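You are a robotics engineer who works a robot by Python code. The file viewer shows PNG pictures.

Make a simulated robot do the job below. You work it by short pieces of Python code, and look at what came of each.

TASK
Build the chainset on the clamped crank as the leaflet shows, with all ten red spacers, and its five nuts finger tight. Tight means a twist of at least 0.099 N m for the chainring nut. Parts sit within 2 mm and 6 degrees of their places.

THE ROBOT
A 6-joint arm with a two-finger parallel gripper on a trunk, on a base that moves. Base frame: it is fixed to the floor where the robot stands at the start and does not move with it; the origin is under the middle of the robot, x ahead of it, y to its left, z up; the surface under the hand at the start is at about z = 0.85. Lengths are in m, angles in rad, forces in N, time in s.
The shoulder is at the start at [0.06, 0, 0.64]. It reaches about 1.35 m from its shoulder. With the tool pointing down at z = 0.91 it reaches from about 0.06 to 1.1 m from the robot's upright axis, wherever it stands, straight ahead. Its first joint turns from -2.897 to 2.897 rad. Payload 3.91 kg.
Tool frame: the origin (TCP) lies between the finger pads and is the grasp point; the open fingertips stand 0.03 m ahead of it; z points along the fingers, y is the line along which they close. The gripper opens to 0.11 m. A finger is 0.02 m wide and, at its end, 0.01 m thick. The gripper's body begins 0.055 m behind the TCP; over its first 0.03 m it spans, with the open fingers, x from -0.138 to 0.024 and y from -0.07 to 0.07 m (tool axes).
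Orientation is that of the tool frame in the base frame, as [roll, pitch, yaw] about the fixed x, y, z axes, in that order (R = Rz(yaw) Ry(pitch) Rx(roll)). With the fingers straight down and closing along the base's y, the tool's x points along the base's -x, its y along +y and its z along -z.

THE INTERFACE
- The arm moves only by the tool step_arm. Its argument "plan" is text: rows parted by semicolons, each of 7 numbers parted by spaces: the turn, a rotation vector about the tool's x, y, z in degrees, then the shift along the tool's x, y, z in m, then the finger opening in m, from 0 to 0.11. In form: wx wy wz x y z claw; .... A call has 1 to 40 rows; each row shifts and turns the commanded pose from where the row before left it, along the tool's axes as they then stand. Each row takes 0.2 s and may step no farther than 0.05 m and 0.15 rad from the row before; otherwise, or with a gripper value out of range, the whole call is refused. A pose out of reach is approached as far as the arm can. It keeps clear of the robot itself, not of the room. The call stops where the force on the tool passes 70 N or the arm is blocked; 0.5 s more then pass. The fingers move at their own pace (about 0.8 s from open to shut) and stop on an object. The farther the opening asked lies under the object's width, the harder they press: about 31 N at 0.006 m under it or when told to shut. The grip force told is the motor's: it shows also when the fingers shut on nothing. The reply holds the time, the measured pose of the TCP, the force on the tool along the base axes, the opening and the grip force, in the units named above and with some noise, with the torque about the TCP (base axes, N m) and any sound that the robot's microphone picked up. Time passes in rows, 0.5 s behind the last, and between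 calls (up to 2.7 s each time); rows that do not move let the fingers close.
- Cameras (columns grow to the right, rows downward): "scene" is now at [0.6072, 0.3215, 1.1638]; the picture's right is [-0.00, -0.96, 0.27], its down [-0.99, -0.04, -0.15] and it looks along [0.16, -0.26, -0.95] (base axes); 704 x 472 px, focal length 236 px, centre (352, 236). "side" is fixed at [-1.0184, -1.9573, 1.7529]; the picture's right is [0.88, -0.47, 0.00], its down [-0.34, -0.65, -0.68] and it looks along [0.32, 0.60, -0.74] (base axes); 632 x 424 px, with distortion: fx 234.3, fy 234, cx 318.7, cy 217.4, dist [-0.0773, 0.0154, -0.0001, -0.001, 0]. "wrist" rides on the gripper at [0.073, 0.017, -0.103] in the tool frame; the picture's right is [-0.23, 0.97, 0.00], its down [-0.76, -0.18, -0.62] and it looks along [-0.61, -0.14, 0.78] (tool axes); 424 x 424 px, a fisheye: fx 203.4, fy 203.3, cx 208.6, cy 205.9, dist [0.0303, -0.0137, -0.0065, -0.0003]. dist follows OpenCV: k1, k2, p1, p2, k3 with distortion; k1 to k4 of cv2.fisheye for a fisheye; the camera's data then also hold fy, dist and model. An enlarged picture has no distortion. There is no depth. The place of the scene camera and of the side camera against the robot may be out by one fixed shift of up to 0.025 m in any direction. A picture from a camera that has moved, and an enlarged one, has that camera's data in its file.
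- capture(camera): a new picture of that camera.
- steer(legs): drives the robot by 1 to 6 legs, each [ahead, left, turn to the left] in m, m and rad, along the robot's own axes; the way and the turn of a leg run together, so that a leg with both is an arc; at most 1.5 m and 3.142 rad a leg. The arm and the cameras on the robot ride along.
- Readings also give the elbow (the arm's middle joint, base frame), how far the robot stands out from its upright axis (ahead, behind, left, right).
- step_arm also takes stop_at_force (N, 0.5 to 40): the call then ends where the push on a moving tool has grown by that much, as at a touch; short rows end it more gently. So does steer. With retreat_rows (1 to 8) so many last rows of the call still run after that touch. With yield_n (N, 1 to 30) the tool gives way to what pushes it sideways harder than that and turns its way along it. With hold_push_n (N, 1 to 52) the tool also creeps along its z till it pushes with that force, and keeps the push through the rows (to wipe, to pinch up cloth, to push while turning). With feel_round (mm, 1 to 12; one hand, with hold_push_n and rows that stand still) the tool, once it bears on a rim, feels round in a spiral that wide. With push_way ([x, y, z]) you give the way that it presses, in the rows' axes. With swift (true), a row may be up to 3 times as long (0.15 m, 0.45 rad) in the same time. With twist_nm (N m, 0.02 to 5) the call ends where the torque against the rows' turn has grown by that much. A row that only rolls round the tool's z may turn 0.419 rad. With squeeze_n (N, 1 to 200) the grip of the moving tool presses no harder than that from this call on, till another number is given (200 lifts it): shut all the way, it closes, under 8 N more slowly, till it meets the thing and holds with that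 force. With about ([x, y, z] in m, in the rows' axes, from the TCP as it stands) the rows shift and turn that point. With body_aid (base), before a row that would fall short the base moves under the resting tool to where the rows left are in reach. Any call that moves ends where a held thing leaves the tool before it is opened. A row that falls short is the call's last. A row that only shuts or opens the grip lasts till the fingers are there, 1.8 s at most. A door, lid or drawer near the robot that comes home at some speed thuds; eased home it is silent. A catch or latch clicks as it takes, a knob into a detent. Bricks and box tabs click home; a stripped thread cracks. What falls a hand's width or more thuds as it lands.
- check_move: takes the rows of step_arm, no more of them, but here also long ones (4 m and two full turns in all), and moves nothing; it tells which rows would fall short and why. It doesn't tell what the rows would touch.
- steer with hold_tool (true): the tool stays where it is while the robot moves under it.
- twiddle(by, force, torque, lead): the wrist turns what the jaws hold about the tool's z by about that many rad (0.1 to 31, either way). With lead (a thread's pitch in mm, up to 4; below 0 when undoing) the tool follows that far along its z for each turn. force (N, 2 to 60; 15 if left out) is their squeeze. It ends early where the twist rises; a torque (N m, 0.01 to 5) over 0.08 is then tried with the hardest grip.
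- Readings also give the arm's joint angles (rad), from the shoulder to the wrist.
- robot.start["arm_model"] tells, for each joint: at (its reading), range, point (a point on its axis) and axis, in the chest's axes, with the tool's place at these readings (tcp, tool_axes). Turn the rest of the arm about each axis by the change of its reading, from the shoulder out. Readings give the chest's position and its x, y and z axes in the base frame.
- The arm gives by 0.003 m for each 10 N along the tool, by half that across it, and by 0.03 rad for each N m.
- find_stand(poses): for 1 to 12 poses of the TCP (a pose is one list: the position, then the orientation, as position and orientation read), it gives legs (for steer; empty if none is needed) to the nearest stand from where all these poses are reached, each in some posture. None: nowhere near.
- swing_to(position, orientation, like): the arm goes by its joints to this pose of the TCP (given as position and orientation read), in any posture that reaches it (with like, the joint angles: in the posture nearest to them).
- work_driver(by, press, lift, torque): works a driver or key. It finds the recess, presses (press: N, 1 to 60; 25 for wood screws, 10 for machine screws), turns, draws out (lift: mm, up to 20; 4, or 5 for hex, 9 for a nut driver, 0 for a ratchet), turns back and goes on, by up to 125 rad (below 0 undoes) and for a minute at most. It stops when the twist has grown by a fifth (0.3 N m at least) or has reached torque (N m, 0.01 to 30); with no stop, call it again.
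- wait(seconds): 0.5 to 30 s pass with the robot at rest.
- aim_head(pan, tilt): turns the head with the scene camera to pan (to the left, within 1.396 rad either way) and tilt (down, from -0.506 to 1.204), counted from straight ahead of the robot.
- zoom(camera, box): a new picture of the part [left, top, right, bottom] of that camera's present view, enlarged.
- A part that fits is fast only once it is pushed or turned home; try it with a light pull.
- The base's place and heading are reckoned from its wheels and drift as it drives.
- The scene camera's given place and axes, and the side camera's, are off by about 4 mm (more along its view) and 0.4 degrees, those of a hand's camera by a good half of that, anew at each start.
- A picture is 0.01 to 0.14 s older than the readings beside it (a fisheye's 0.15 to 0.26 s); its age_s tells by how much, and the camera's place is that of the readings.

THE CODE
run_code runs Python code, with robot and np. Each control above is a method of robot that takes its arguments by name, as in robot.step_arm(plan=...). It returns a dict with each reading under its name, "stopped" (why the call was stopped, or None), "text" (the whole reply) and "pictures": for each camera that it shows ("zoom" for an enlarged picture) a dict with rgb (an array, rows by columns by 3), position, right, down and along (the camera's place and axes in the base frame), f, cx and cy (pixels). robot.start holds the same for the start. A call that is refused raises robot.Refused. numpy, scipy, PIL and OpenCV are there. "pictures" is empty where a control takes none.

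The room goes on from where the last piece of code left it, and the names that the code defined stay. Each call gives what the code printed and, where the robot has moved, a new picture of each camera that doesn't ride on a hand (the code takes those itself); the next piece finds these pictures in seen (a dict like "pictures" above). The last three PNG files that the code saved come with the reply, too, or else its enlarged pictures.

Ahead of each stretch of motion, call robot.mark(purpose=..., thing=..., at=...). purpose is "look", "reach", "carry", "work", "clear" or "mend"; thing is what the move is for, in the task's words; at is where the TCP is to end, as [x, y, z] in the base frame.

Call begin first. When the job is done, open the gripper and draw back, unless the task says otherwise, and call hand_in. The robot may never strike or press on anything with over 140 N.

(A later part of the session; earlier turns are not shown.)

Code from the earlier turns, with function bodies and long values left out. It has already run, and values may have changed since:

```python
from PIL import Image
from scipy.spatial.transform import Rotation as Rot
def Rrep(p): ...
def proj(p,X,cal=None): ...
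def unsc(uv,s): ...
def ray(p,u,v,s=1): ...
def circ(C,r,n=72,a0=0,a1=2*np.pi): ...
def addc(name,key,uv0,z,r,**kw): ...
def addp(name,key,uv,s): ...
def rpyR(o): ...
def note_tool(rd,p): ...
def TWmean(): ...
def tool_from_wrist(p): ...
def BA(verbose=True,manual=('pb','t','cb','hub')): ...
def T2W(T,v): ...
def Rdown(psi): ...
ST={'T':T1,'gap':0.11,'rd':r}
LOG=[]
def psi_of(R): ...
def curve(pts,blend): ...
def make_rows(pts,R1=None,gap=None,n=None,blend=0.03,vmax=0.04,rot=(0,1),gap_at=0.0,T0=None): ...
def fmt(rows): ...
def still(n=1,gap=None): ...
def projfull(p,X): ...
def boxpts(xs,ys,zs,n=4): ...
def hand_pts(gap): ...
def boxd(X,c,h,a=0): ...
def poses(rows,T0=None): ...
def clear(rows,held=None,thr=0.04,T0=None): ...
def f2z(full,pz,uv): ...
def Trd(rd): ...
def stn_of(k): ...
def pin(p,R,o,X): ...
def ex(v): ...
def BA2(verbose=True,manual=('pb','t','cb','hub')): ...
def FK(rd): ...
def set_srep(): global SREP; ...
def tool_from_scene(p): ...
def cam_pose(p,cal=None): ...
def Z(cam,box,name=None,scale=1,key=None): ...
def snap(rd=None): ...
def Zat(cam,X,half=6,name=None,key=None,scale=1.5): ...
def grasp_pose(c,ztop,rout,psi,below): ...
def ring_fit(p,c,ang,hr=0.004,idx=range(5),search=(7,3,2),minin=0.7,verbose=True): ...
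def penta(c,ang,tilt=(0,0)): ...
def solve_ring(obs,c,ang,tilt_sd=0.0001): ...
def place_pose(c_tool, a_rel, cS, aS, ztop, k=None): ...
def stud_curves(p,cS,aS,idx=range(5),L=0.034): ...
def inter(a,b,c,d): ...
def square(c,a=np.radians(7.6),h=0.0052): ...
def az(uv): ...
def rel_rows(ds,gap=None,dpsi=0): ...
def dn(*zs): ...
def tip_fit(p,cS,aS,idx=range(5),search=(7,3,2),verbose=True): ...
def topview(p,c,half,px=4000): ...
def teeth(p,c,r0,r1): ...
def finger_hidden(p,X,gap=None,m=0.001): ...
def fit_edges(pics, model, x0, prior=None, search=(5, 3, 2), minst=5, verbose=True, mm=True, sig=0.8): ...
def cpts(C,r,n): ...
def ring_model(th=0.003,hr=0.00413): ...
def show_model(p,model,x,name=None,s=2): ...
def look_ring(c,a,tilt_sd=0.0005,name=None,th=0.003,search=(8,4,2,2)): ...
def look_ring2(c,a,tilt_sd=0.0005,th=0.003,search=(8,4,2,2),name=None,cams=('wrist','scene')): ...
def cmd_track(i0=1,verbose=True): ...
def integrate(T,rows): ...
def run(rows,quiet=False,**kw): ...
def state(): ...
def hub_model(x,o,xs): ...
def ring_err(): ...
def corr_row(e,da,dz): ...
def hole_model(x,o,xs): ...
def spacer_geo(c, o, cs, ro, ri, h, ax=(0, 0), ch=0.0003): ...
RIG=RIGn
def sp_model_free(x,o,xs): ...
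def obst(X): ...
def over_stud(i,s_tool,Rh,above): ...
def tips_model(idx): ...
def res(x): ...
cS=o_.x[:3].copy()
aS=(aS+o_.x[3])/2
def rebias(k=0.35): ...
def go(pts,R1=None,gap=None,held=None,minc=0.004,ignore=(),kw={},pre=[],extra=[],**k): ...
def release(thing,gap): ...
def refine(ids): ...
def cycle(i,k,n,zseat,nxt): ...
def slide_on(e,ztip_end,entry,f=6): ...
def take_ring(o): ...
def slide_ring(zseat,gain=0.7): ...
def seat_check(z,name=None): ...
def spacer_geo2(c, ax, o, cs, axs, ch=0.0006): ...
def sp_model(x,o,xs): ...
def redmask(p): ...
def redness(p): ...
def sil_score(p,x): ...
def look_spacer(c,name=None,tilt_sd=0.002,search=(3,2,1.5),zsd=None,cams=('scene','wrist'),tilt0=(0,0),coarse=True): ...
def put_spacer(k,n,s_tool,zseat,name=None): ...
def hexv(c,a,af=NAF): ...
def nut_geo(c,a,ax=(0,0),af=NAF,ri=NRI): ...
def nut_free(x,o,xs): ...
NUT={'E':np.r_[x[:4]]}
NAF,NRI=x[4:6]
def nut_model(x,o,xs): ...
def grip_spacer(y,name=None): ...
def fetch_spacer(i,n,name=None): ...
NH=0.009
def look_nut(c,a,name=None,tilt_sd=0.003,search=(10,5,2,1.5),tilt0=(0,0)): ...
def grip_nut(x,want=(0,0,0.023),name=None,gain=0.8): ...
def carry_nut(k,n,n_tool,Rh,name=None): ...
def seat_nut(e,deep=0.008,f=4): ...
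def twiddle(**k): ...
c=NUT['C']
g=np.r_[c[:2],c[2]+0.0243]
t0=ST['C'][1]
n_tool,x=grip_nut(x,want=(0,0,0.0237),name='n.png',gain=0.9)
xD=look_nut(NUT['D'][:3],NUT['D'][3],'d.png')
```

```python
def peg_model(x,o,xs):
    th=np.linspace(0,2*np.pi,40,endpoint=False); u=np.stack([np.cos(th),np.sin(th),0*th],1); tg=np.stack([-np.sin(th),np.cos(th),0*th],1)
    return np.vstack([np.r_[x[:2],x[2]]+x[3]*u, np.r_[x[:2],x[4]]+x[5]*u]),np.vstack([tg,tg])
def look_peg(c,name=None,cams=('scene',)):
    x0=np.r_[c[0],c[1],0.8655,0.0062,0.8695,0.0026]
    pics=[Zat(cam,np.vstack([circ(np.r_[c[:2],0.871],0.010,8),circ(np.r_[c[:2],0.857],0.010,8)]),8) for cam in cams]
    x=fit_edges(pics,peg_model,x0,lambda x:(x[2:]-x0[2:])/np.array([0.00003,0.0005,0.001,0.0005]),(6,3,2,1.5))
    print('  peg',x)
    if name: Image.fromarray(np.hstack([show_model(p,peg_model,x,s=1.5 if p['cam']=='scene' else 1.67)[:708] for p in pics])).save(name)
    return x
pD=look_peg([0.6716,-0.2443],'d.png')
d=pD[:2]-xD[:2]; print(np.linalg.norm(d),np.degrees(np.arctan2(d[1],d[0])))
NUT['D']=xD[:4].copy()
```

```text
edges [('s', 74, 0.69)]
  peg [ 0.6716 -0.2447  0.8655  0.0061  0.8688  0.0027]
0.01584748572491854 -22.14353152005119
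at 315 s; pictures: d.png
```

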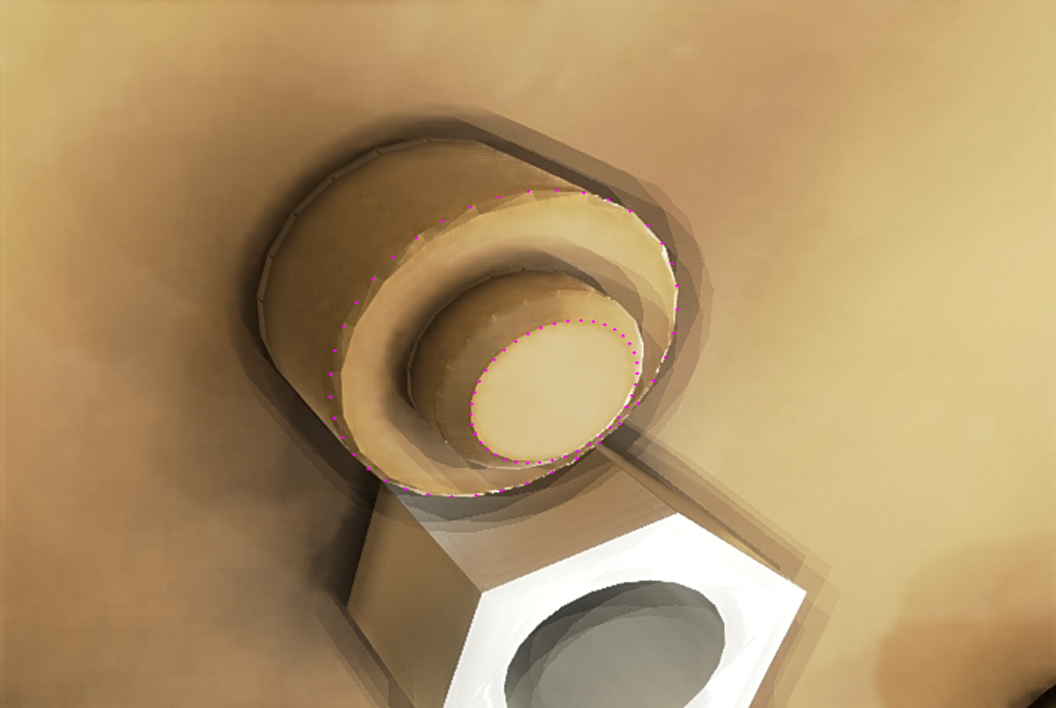

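```python
n_tool,x,e=carry_nut(0,2,n_tool,Rdown(np.radians(37.5)),'n.png')
```

```text
rows 14 clearance: {'fingers-studs': (0.006, 13)}
t=318.3 TCP [0.6309 0.1197 0.9598] psi 37.68 zaxis [-0.0027  0.0006] gap 0.0122 grip 31.2 F [0.3, -0.5, -0.4] M [0.02, 0.03, 0.01] stop None
   meas-cmd mm [-0.    1.75 -0.35] mrad [0.6 2.7 3.1]
  nut [0.6309 0.1196 0.9366] ang 37.2 tilt [-0.0033  0.0049] in tool mm [-0.1  -0.01 23.23] rel -0.5 fit [1. 1.]
  offset mm [ 0.05 -1.76 -3.14]
at 318 s; pictures: scene, side, n.png
```

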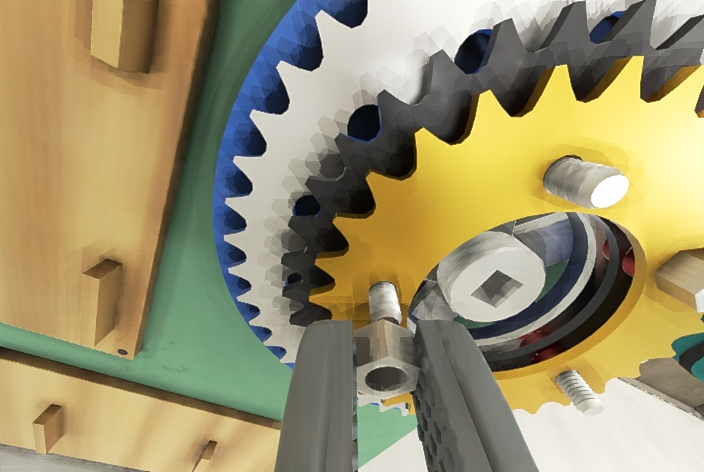

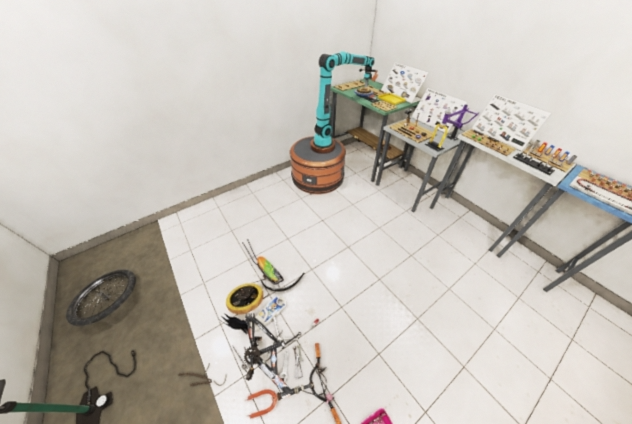

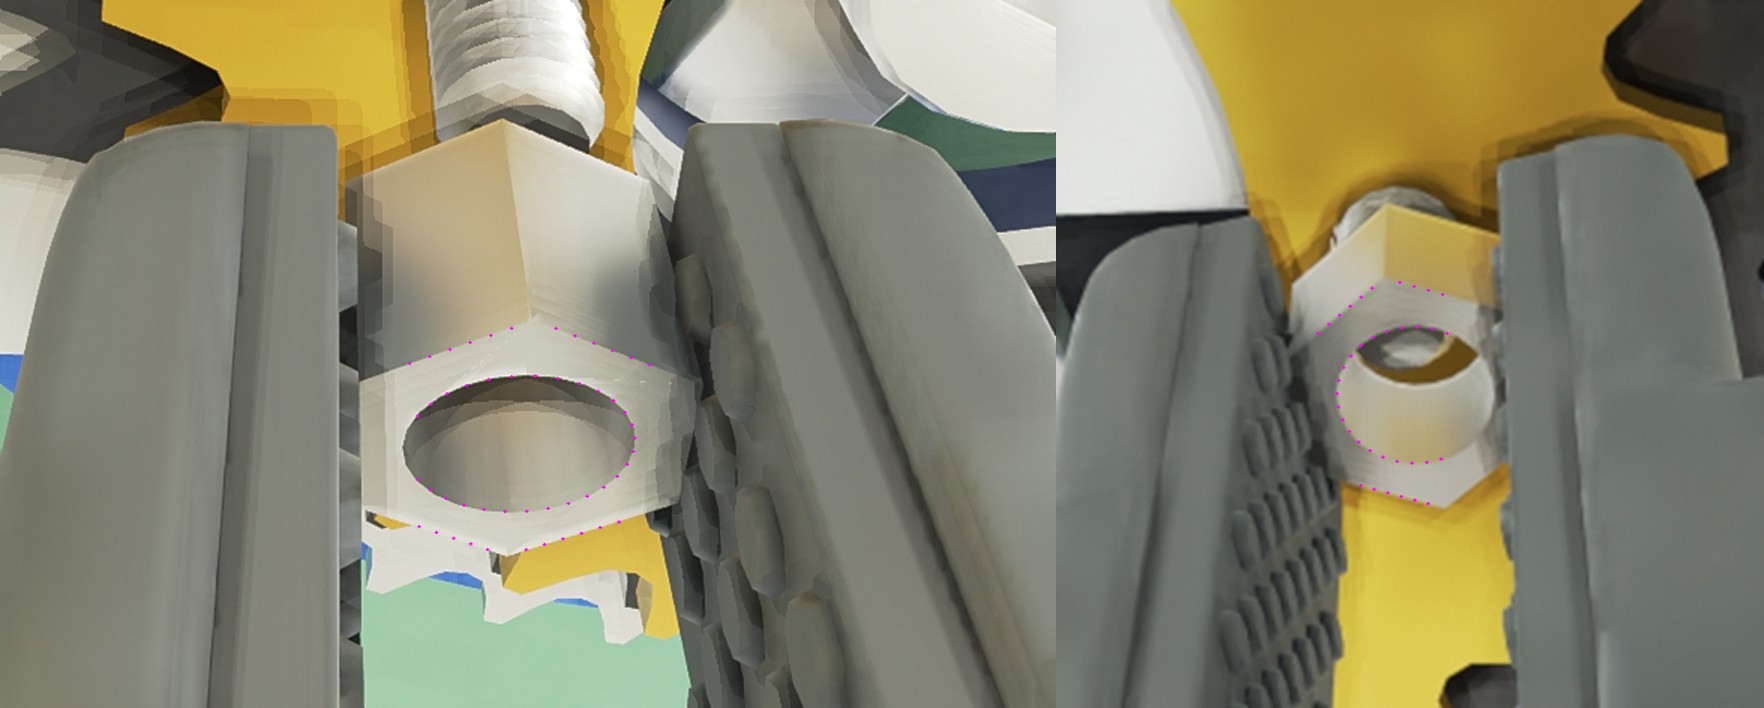

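```python
rd=seat_nut(e)
R,t=ST['T']; x=look_nut(t+R@n_tool,psi_of(R),'n.png',tilt_sd=0.03,search=(4,2,1.5))
print('bottom',x[2]-NH,'off',(penta(cS,aS)[0]-x[:3])[:2]*1000)
```

```text
t=320.8 TCP [0.6309 0.1172 0.9508] psi 37.67 zaxis [-0.0031  0.001 ] gap 0.0122 grip 31.0 F [-1.2, 1.3, 0.8] M [-0.03, 0.04, -0.01] stop stopped in row 10: the force on the tool changed by as much as was asked; the commanded pose now lies on the row's line, as far along as the tool got
   > stopped in row 10: the force on the tool changed by as much as was asked; the commanded pose now lies on the row's line, as far along as the tool got
   meas-cmd mm [0. 0. 0.] mrad [0. 0. 0.]
  nut [0.6308 0.1172 0.9272] ang 37.2 tilt [0.0005 0.0038] in tool mm [-0.01  0.   23.51] rel -0.5 fit [1.  0.7]
bottom 0.918240386630262 off [0.1127 0.6388]
at 321 s; pictures: scene, side, n.png
```

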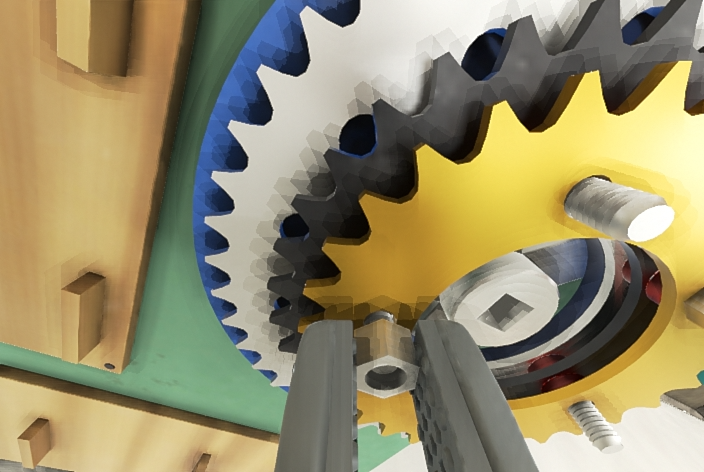

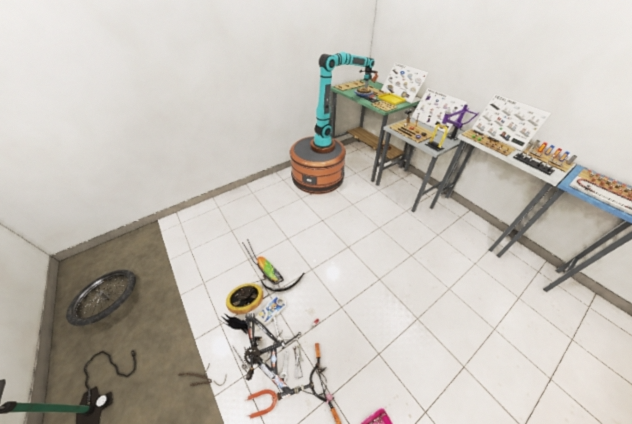

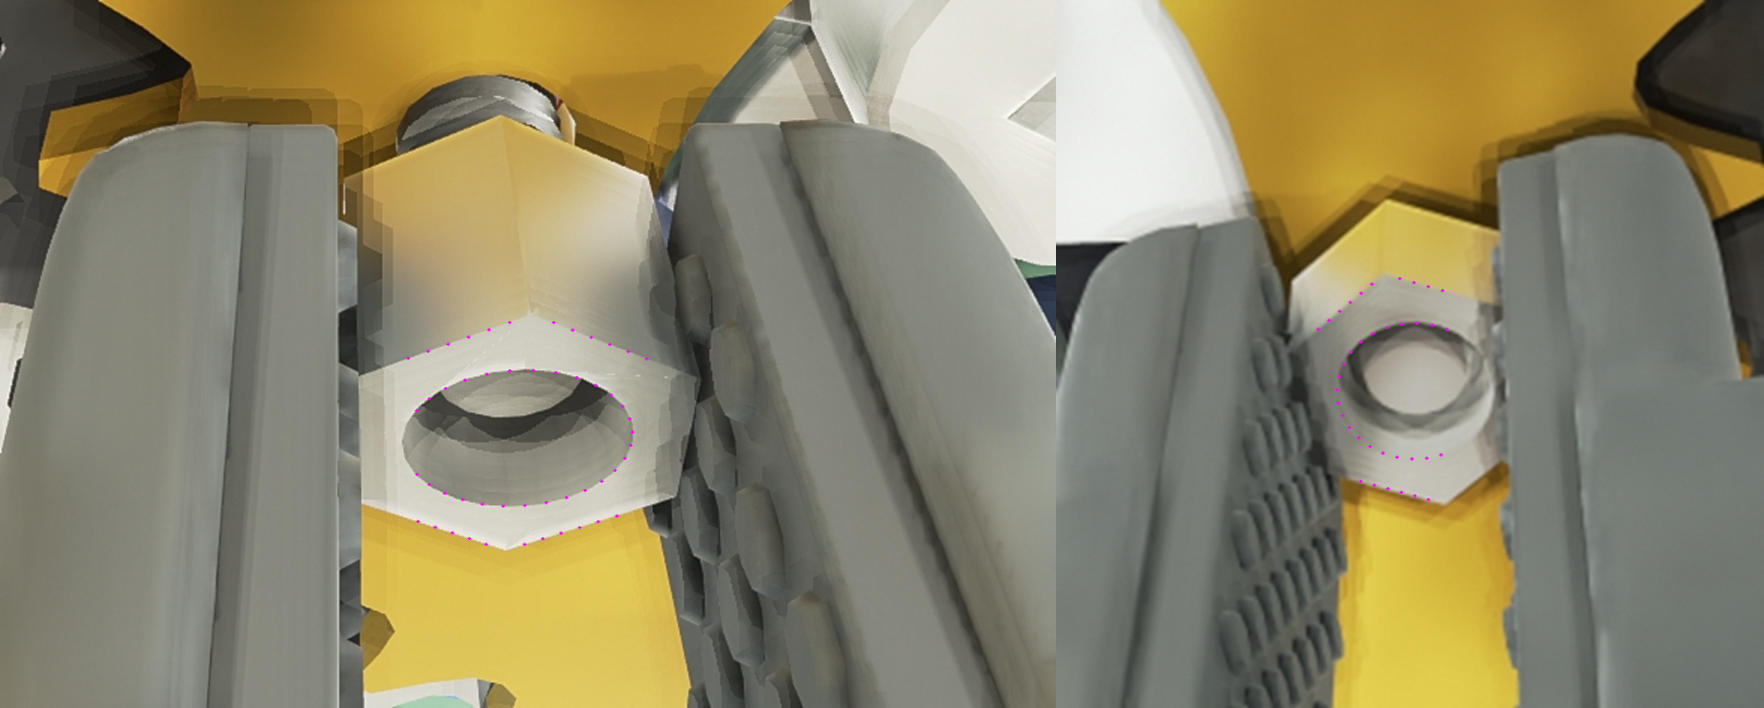

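```python
t=ST['T'][1]
robot.mark(purpose='work',thing='chainring nut 2 finger tight',at=[float(t[0]),float(t[1]),float(t[2]-0.005)])
rd=twiddle(by=15.8,lead=1.25,torque=0.15)
print(rd['text'])
R,t=ST['T']; x=look_nut(t+R@n_tool,psi_of(R),'n.png',search=(6,3,2,1.5))
print('bottom',x[2]-NH)
```

```text
t=374.6 TCP [0.6304 0.1174 0.9479] psi 32.41 zaxis [ 0.0079 -0.0049] gap 0.0215 grip 0.0 F [0.4, 0.1, -0.5] M [0.0, 0.02, 0.0] stop None
   > mean force: [-0.07, 0.12, 0.35]
   > fingers rolled: 15.795
   > strokes: 6
   joints [-0.206, -0.021, 0.0, 1.819, -0.009, 1.335, 1.213]
time: 374.6
position: [0.631, 0.1173, 0.9488]
orientation: [3.139, 0.009, 2.136]
ft_force: [0.4, 0.1, -0.5]
mean force: [-0.07, 0.12, 0.35]
wrist_torque: [0.0, 0.02, 0.0]
finger_gap: 0.0215
grip_force: 0.0
joint angles: [-0.206, -0.021, 0.0, 1.819, -0.009, 1.335, 1.213]
elbow: [0.0941, 0.0044, 1.2337]
robot x, y, heading: [-0.0003, 0.003, -0.0]
stands out: [0.718, 0.305, 0.305, 0.305]
chest position: [0.0614, -0.0005, 0.6391]
chest axes: [[1.0, 0.0, -0.0029], [0.0, 1.0, -0.0004], [0.0029, 0.0004, 1.0]]
head pan, tilt: [0.002, 0.499]
stops so far: 1, the hardest at 108 N
fingers rolled: 15.795
strokes: 6
  nut [0.6307 0.1172 0.9241] ang 32.6 tilt [-0.0001  0.0007] in tool mm [-0.21  0.08 23.83] rel 0.2 fit [0.88 0.92]
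bottom 0.915064273800471
at 375 s; pictures: scene, side, n.png
```

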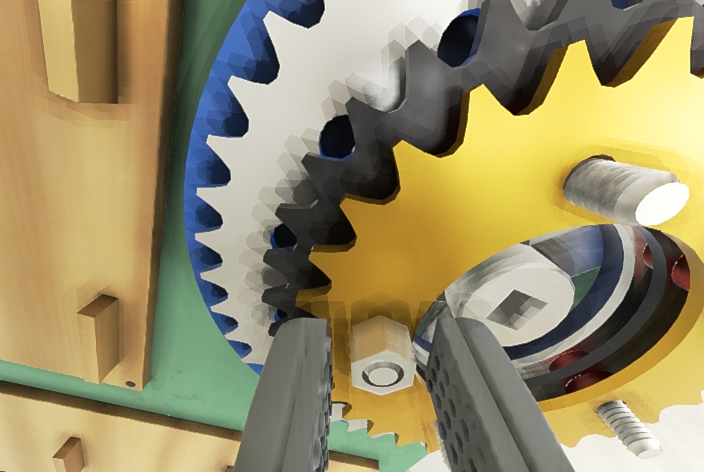

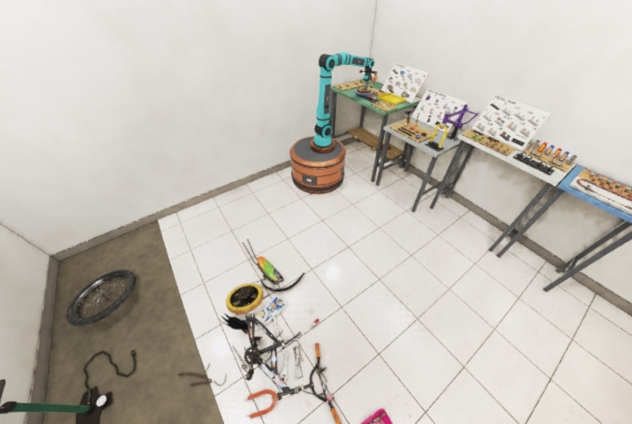

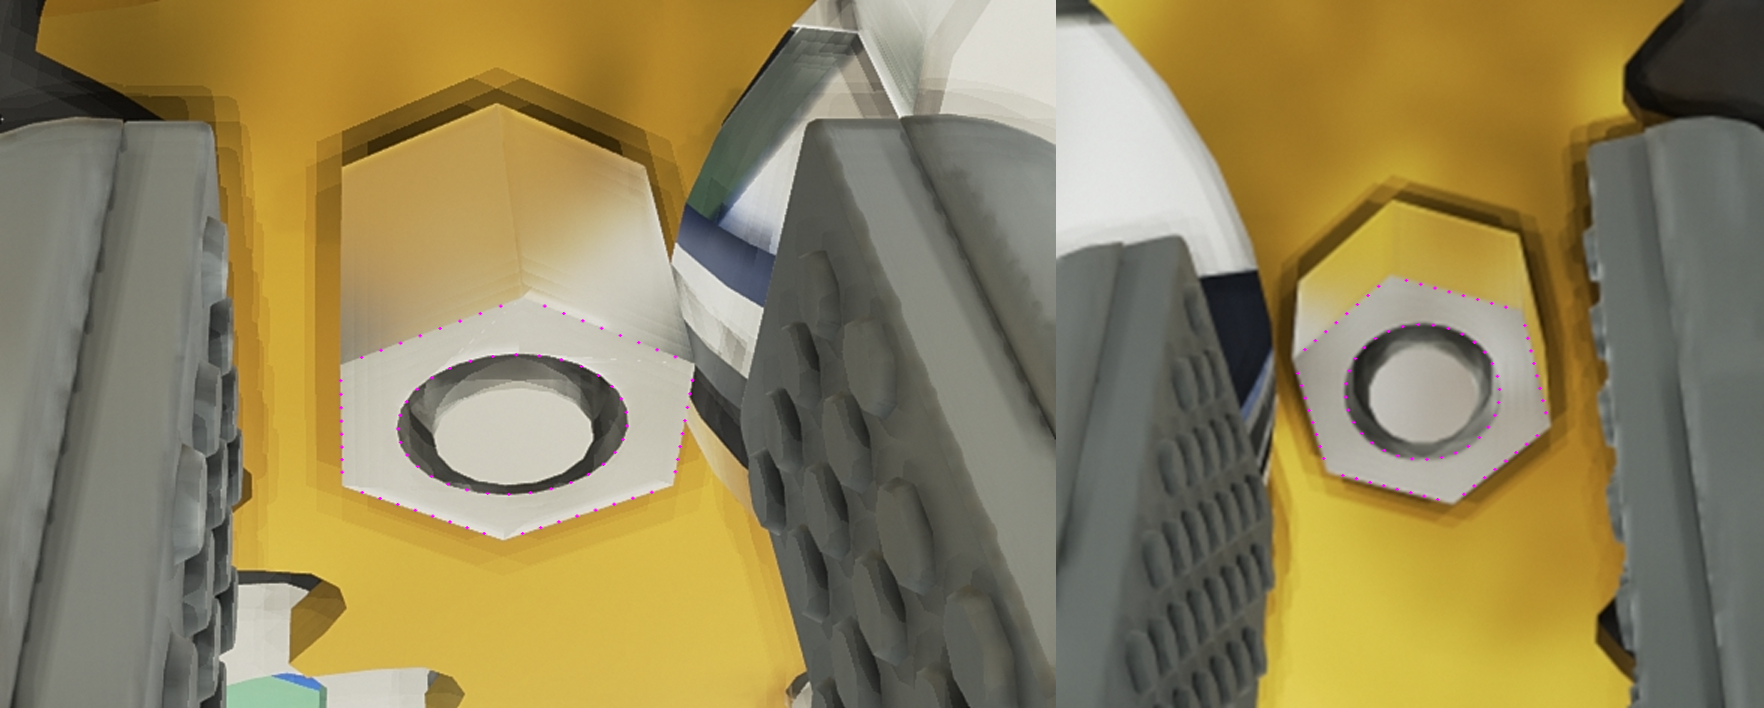

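```python
rd=twiddle(by=12.56,lead=1.25,torque=0.15)
print(rd['text'])
R,t=ST['T']; x=look_nut(np.r_[x[:2],0.9221],psi_of(R),'n.png',search=(6,3,2,1.5))
print('bottom',x[2]-NH)
```

```text
t=423.4 TCP [0.6311 0.1175 0.9443] psi 130.53 zaxis [-0.0004 -0.0005] gap 0.0214 grip 0.2 F [0.8, -0.3, 0.4] M [0.01, 0.0, 0.0] stop the twist at the wrist rose to the torque asked for
   > mean force: [0.0, 0.12, 0.28]
   > fingers rolled: 9.495
   > strokes: 6
   > stopped: the twist at the wrist rose to the torque asked for
   joints [-0.204, -0.017, 0.0, 1.82, -0.002, 1.333, -0.504]
time: 423.4
position: [0.6303, 0.1176, 0.9447]
orientation: [-3.139, -0.001, -2.433]
ft_force: [0.8, -0.3, 0.4]
mean force: [0.0, 0.12, 0.28]
wrist_torque: [0.01, 0.0, 0.0]
finger_gap: 0.0214
grip_force: 0.2
joint angles: [-0.204, -0.017, 0.0, 1.82, -0.002, 1.333, -0.504]
elbow: [0.0967, 0.0057, 1.2335]
robot x, y, heading: [-0.0003, 0.003, -0.0]
stands out: [0.737, 0.305, 0.305, 0.305]
chest position: [0.0615, -0.0005, 0.6391]
chest axes: [[1.0, 0.0, -0.0029], [0.0, 1.0, -0.0004], [0.0029, 0.0004, 1.0]]
head pan, tilt: [0.002, 0.499]
stops so far: 1, the hardest at 108 N
fingers rolled: 9.495
strokes: 6
stopped: the twist at the wrist rose to the torque asked for
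  nut [0.6306 0.1182 0.9221] ang 10.6 tilt [-0.0009  0.0009] in tool mm [-0.11  0.84 22.22] rel 0.1 fit [0.74 0.48]
bottom 0.9131270972812037
at 423 s; pictures: scene, side, n.png
```

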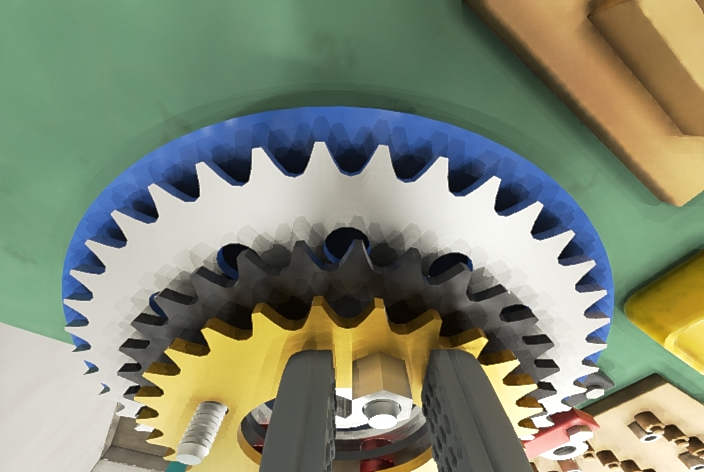

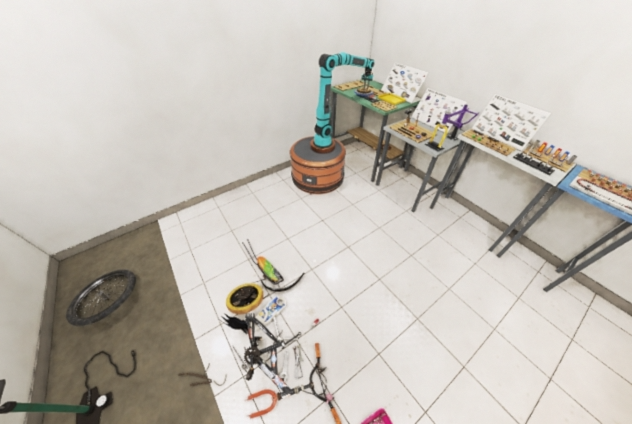

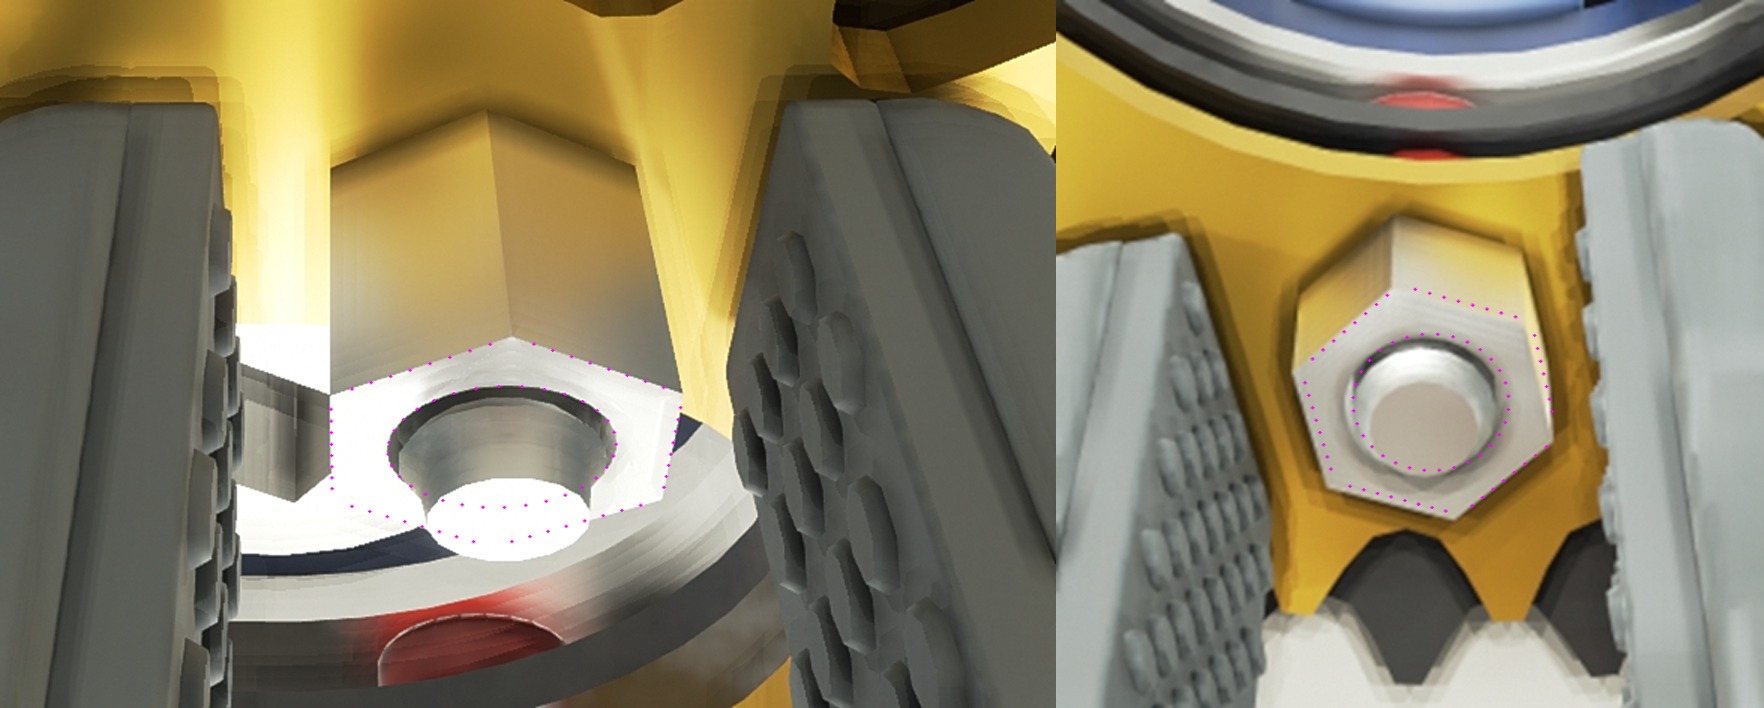

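```python
snap(); xa=look_nut(x[:3],x[3])
rd=run(still(2,0.0)+[np.r_[0,0,0.75,0,0,0,0.0] for _ in range(2)]+still(1,0.0),squeeze_n=200)
xb=look_nut(xa[:3],xa[3],'n.png')
```

```text
nut [0.6309 0.1185 0.9223] ang 10.7 tilt [0.0001 0.0002] in tool mm [-0.52  0.89 22.01] rel 0.1 fit [0.76 0.51]
t=424.9 TCP [0.6309 0.1177 0.9442] psi 129.38 zaxis [-0.0029 -0.0007] gap 0.0119 grip 31.1 F [-0.2, 0.0, -0.5] M [0.04, 0.0, 0.23] stop None
   meas-cmd mm [-0.2   0.27 -0.1 ] mrad [-0.1  2.5  6.2]
  nut [0.6309 0.1185 0.9223] ang 10.4 tilt [-0.0003  0.0002] in tool mm [-0.54  0.56 21.94] rel 1.1 fit [0.67 0.66]
at 425 s; pictures: scene, side, n.png
```

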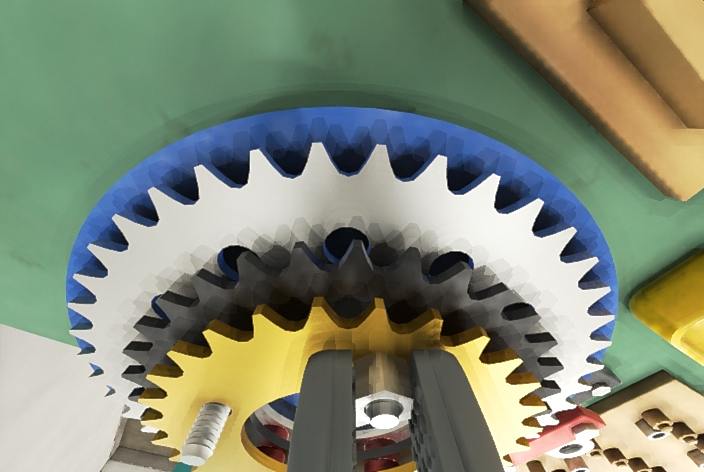

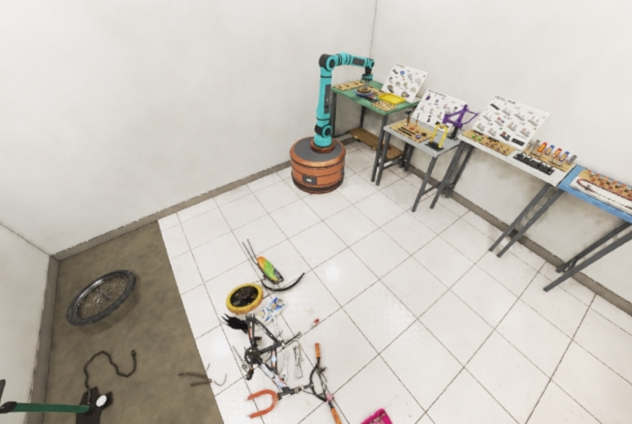

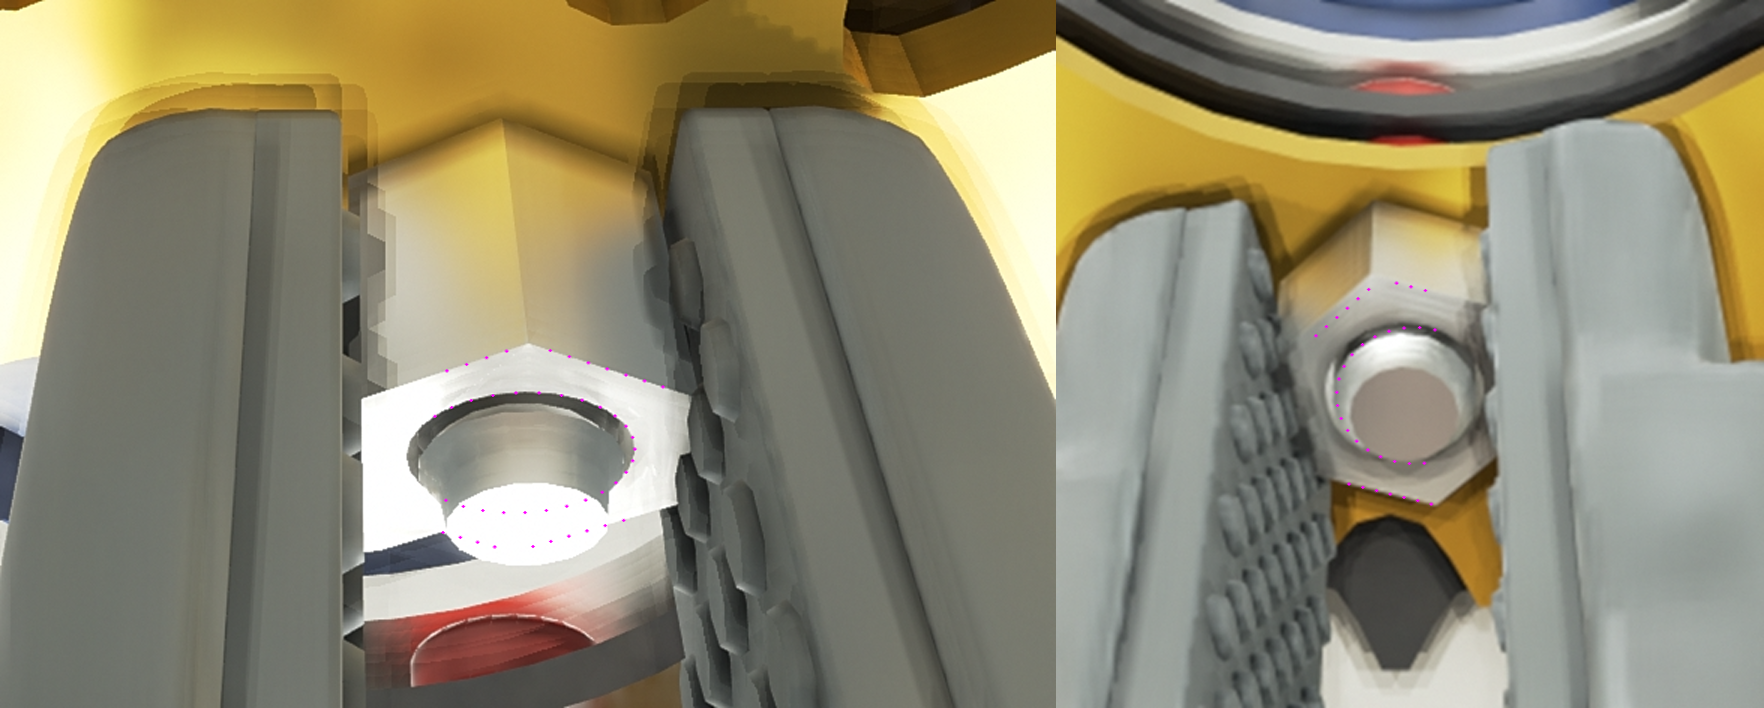

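```python
s=ST['s']
rd=ST['rd']; Rr=Rot.from_euler('xyz',rd['orientation']).as_matrix(); tr=np.array(rd['position'])
print('rel pos',Rr.T@(s['position']-tr),'SREP',SREP[1]); print('rel rot mrad',Rot.from_matrix((Rr.T@Rrep(s))@SREP[0].T).as_rotvec()*1000)
print(RIG)
R,t=ST['T']
tips=np.array([[sx*0.008,sy*0.006,0.03] for sx in(-1,1) for sy in(-1,1)])@R.T+t
print(proj(s,tips))
Image.fromarray(np.hstack([s['rgb'],seen['scene']['rgb']])).save('cmp.png')
print({k:v for k,v in seen['scene'].items() if k!='rgb'})
```

```text
rel pos [-0.0516 -0.0003 -0.0159] SREP [-0.051   0.0004 -0.0163]
rel rot mrad [-1.9153  0.6307  2.2481]
{'Rw': array([[-0.2247, -0.7651, -0.6034],
       [ 0.9744, -0.1758, -0.1399],
       [ 0.001 , -0.6194,  0.7851]]), 'tw': array([ 0.0718,  0.0179, -0.1066]), 'Rs': array([[ 0.0058,  0.8805,  0.474 ],
       [-1.    ,  0.0052,  0.0026],
       [-0.0002, -0.474 ,  0.8805]]), 'ts': array([-0.0538,  0.0024, -0.0146]), 'sh': array([ 0.0004,  0.0065, -0.0092]), 'RS0': array([[-0.0046, -0.9867,  0.1622],
       [-0.965 , -0.0381, -0.2593],
       [ 0.2621, -0.1577, -0.9521]]), 'tS0': array([0.6072, 0.3311, 1.1529]), 'fg': array([-0.0005,  0.0008,  0.    ])}
[[409.0346 353.2898]
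 [357.5043 353.4911]
 [402.4084 392.158 ]
 [357.1289 392.3153]]
{'position': array([0.6701, 0.1504, 0.9604]), 'right': array([ 0.6349, -0.7726, -0.0021]), 'down': array([-0.6769, -0.5576,  0.4806]), 'along': array([-0.3724, -0.3037, -0.877 ]), 'f': 235.9, 'cx': 352.0, 'cy': 236.0, 'age_s': 0.07}
at 425 s; pictures: cmp.png
```

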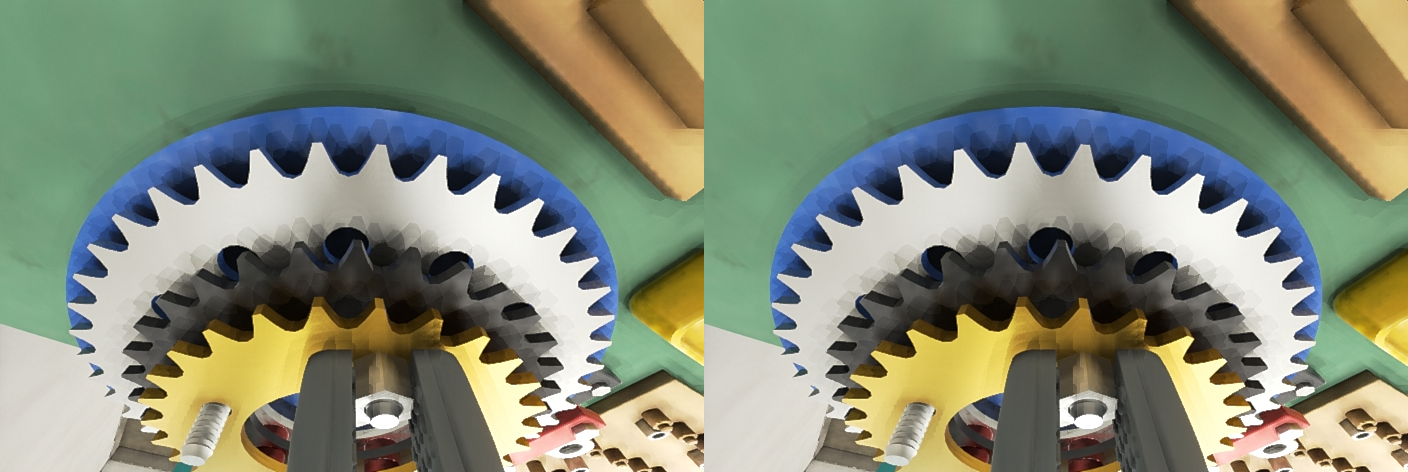

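```python
R,t=ST['T']; c=xb[:3]
pics=[Zat(cam,np.vstack([circ(c+[0,0,0.002],0.011,8),circ(c-[0,0,NH],0.011,8)]),10 if cam=='scene' else 5) for cam in ('scene','wrist')]
os_=cam_pose(pics[0])[1]
def m2(x,o,xs):
    X,Tg=nut_geo(x[:3],x[3],np.zeros(2),NAF,NRI)
    if o is not None and np.linalg.norm(o-os_)<1e-6: X=X-np.r_[x[4:6],0]
    return X,Tg
for d0 in ([0,0],[0.0004,-0.0005]):
    x0_=np.r_[c+np.r_[d0,0],xb[3],d0]
    xx=fit_edges(pics,m2,x0_,lambda x:np.r_[(x[2]-0.9221)/0.0002],(4,3,2,1.5))
    print(xx, 'in tool',R.T@(xx[:3]-t)*1000,'cam shift in tool',R.T@np.r_[xx[4:6],0]*1000)
R37=Rdown(np.radians(37.5)); A=(np.eye(3)-R@R37.T)[:2,:2]; dsh=np.linalg.solve(A,xx[4:6]); print('dsh mm',dsh*1000)
```

```text
edges [('s', 32, 0.91), ('w', 25, 0.76)]
[0.6311 0.1184 0.9221 2.2835 0.0003 0.0001] in tool [-0.5792  0.3641 22.0993] cam shift in tool [-0.3325 -0.1452 -0.0011]
  edges [('s', 32, 0.91), ('w', 33, 0.79)]
[ 0.6311  0.1178  0.9222  2.2807  0.0003 -0.0005] in tool [-0.2569 -0.04   22.0747] cam shift in tool [ 0.0369 -0.559  -0.0006]
dsh mm [ 0.3834 -0.0699]
at 425 s; pictures: 689_zoom.png, 690_zoom.png
```

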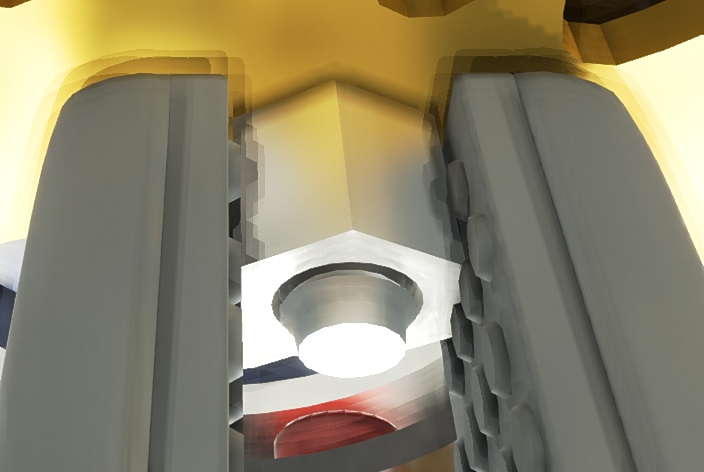

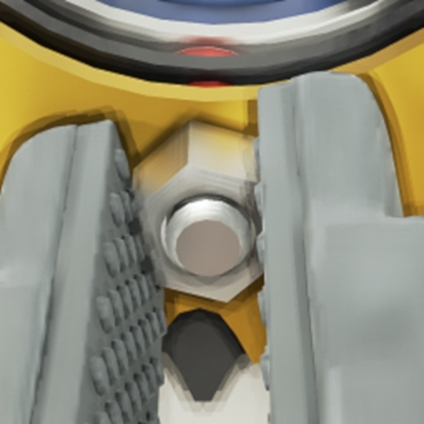

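```python
RIG['sh']=RIG['sh']+np.r_[dsh,0]; RIG['ts']=RIG['ts']-R37.T@np.r_[dsh,0]
rd=release('chainring nut 2',0.020)
xb=look_nut(xx[:3],xx[3])
c=NUT['E']; g=np.r_[c[:2],0.9025]; t0=ST['C'][1]
robot.mark(purpose='reach',thing='chainring nut 3',at=[float(g[0]),float(g[1]),float(c[2]+0.0237)])
rd=go([[t0[0],t0[1],0.976],[g[0],g[1],0.966],g],Rdown(np.radians(119.6)),gap=0.020,gap_at=0.3,blend=[0.017,0.04],rot=(0.2,0.75),extra=still(1,0.020))
x=look_nut(c[:3],c[3],'n.png')
```

```text
t=425.9 TCP [0.6309 0.1174 0.9445] psi 129.11 zaxis [-0.0002  0.0031] gap 0.0202 grip 0.1 F [-0.5, -0.1, -0.5] M [0.0, 0.01, -0.04] stop None
   > mean force: [0.02, 0.09, 0.04]
   meas-cmd mm [-0.21 -0.08  0.17] mrad [ 3.7 -0.2  1.4]
  nut [0.6311 0.1177 0.9221] ang 10.6 tilt [-0.0006 -0.0001] in tool mm [-0.3   0.05 22.42] rel 1.5 fit [0.75 0.81]
rows 13 clearance: {'fingers-studs': (-0.007, 0)}
t=429.5 TCP [ 0.5834 -0.1679  0.9019] psi 119.56 zaxis [0.0066 0.0007] gap 0.0202 grip 0.1 F [0.3, 0.2, -0.8] M [-0.04, 0.04, 0.0] stop None
   meas-cmd mm [ 0.62 -0.89 -0.59] mrad [ 0.7 -6.6 -0.6]
  nut [ 0.5826 -0.1674  0.8665] ang 59.7 tilt [-0.001   0.0009] in tool mm [ 0.64  0.95 35.36] rel 0.1 fit [1. 1.]
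at 430 s; pictures: scene, side, n.png
```

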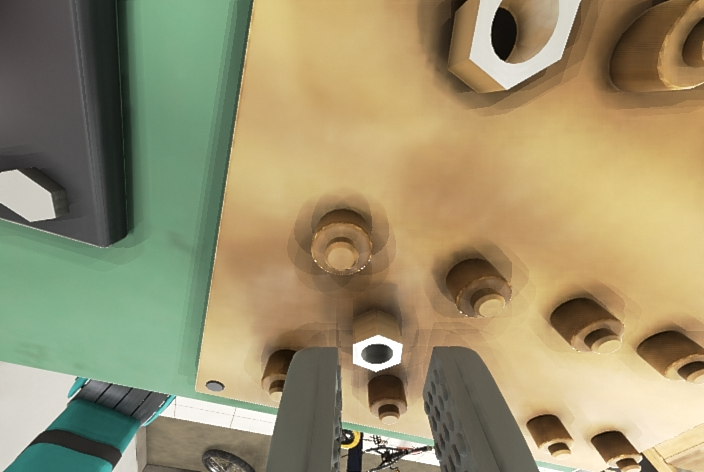

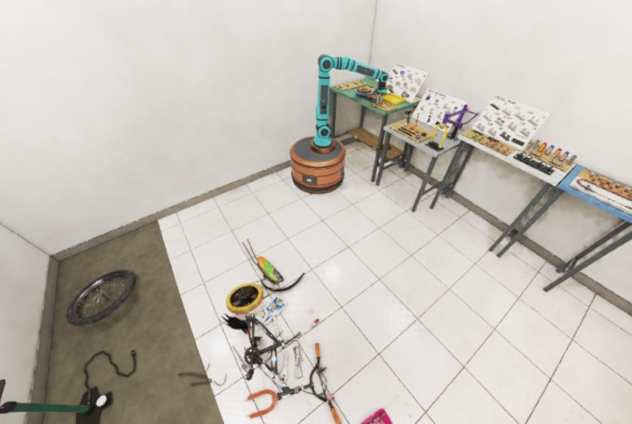

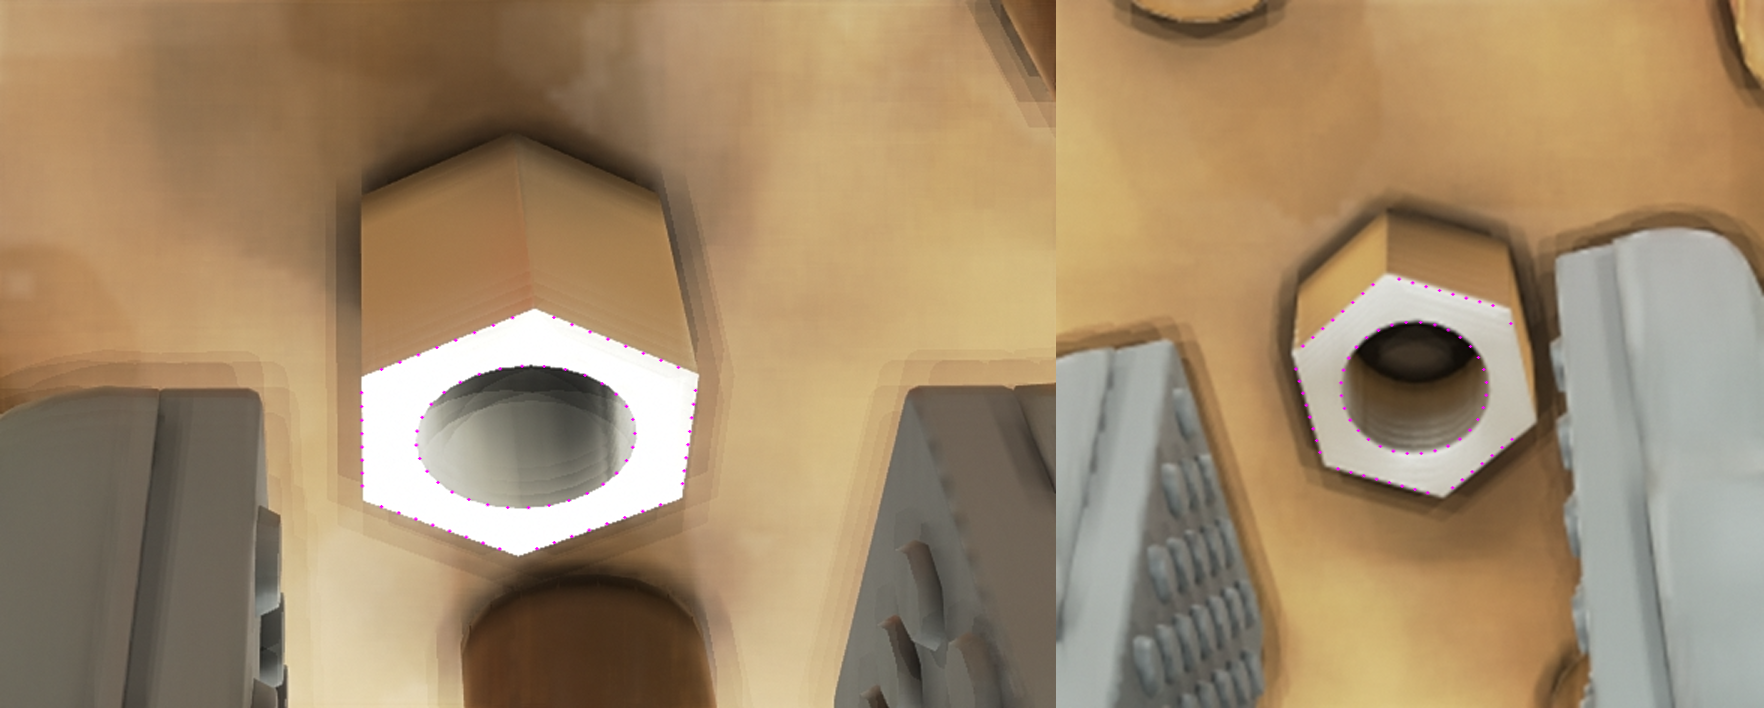

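```python
def down_grip(x,want,name=None,kw={}):
    R,t=ST['T']; d=R.T@(x[:3]-t)-np.array(want); g=ST['gap']
    rows=[np.r_[0,0,0,0.7*d[0],0.7*d[1],0.3*d[2],g],np.r_[0,0,0,0,0,0.45*d[2],g],np.r_[0,0,0,0,0,0.25*d[2],g]]+still(1,g)
    rd=run(rows+still(2,0.0),**kw); assert 0.0105<rd['finger_gap']<0.0135
    R,t=ST['T']; d=R.T@(x[:3]-t); d[1]=0
    x=look_nut(t+R@d,psi_of(R),name,tilt_sd=0.03); return R.T@(x[:3]-t),x
print(proj(ST['s'],np.array([NUT['A'][:3],[0.6571,-0.1366,0.865]])))
n_tool,x=down_grip(x,(0,0,0.0237),'n.png')
```

```text
[[ 517.3553   24.0768]
 [ 492.6097 -109.5829]]
t=431.2 TCP [ 0.5823 -0.1665  0.8901] psi 119.57 zaxis [0.0057 0.0012] gap 0.0122 grip 31.2 F [1.1, 0.7, 0.2] M [-0.01, -0.02, -0.01] stop None
   > mean force: [-0.09, 0.24, 0.04]
   meas-cmd mm [-0.01  0.47 -0.5 ] mrad [ 1.  -3.4 -0.4]
  nut [ 0.5818 -0.1668  0.8665] ang 59.5 tilt [-0.0037  0.0032] in tool mm [ 0.64 -0.04 23.62] rel -0.1 fit [1.   0.95]
at 431 s; pictures: scene, side, n.png
```

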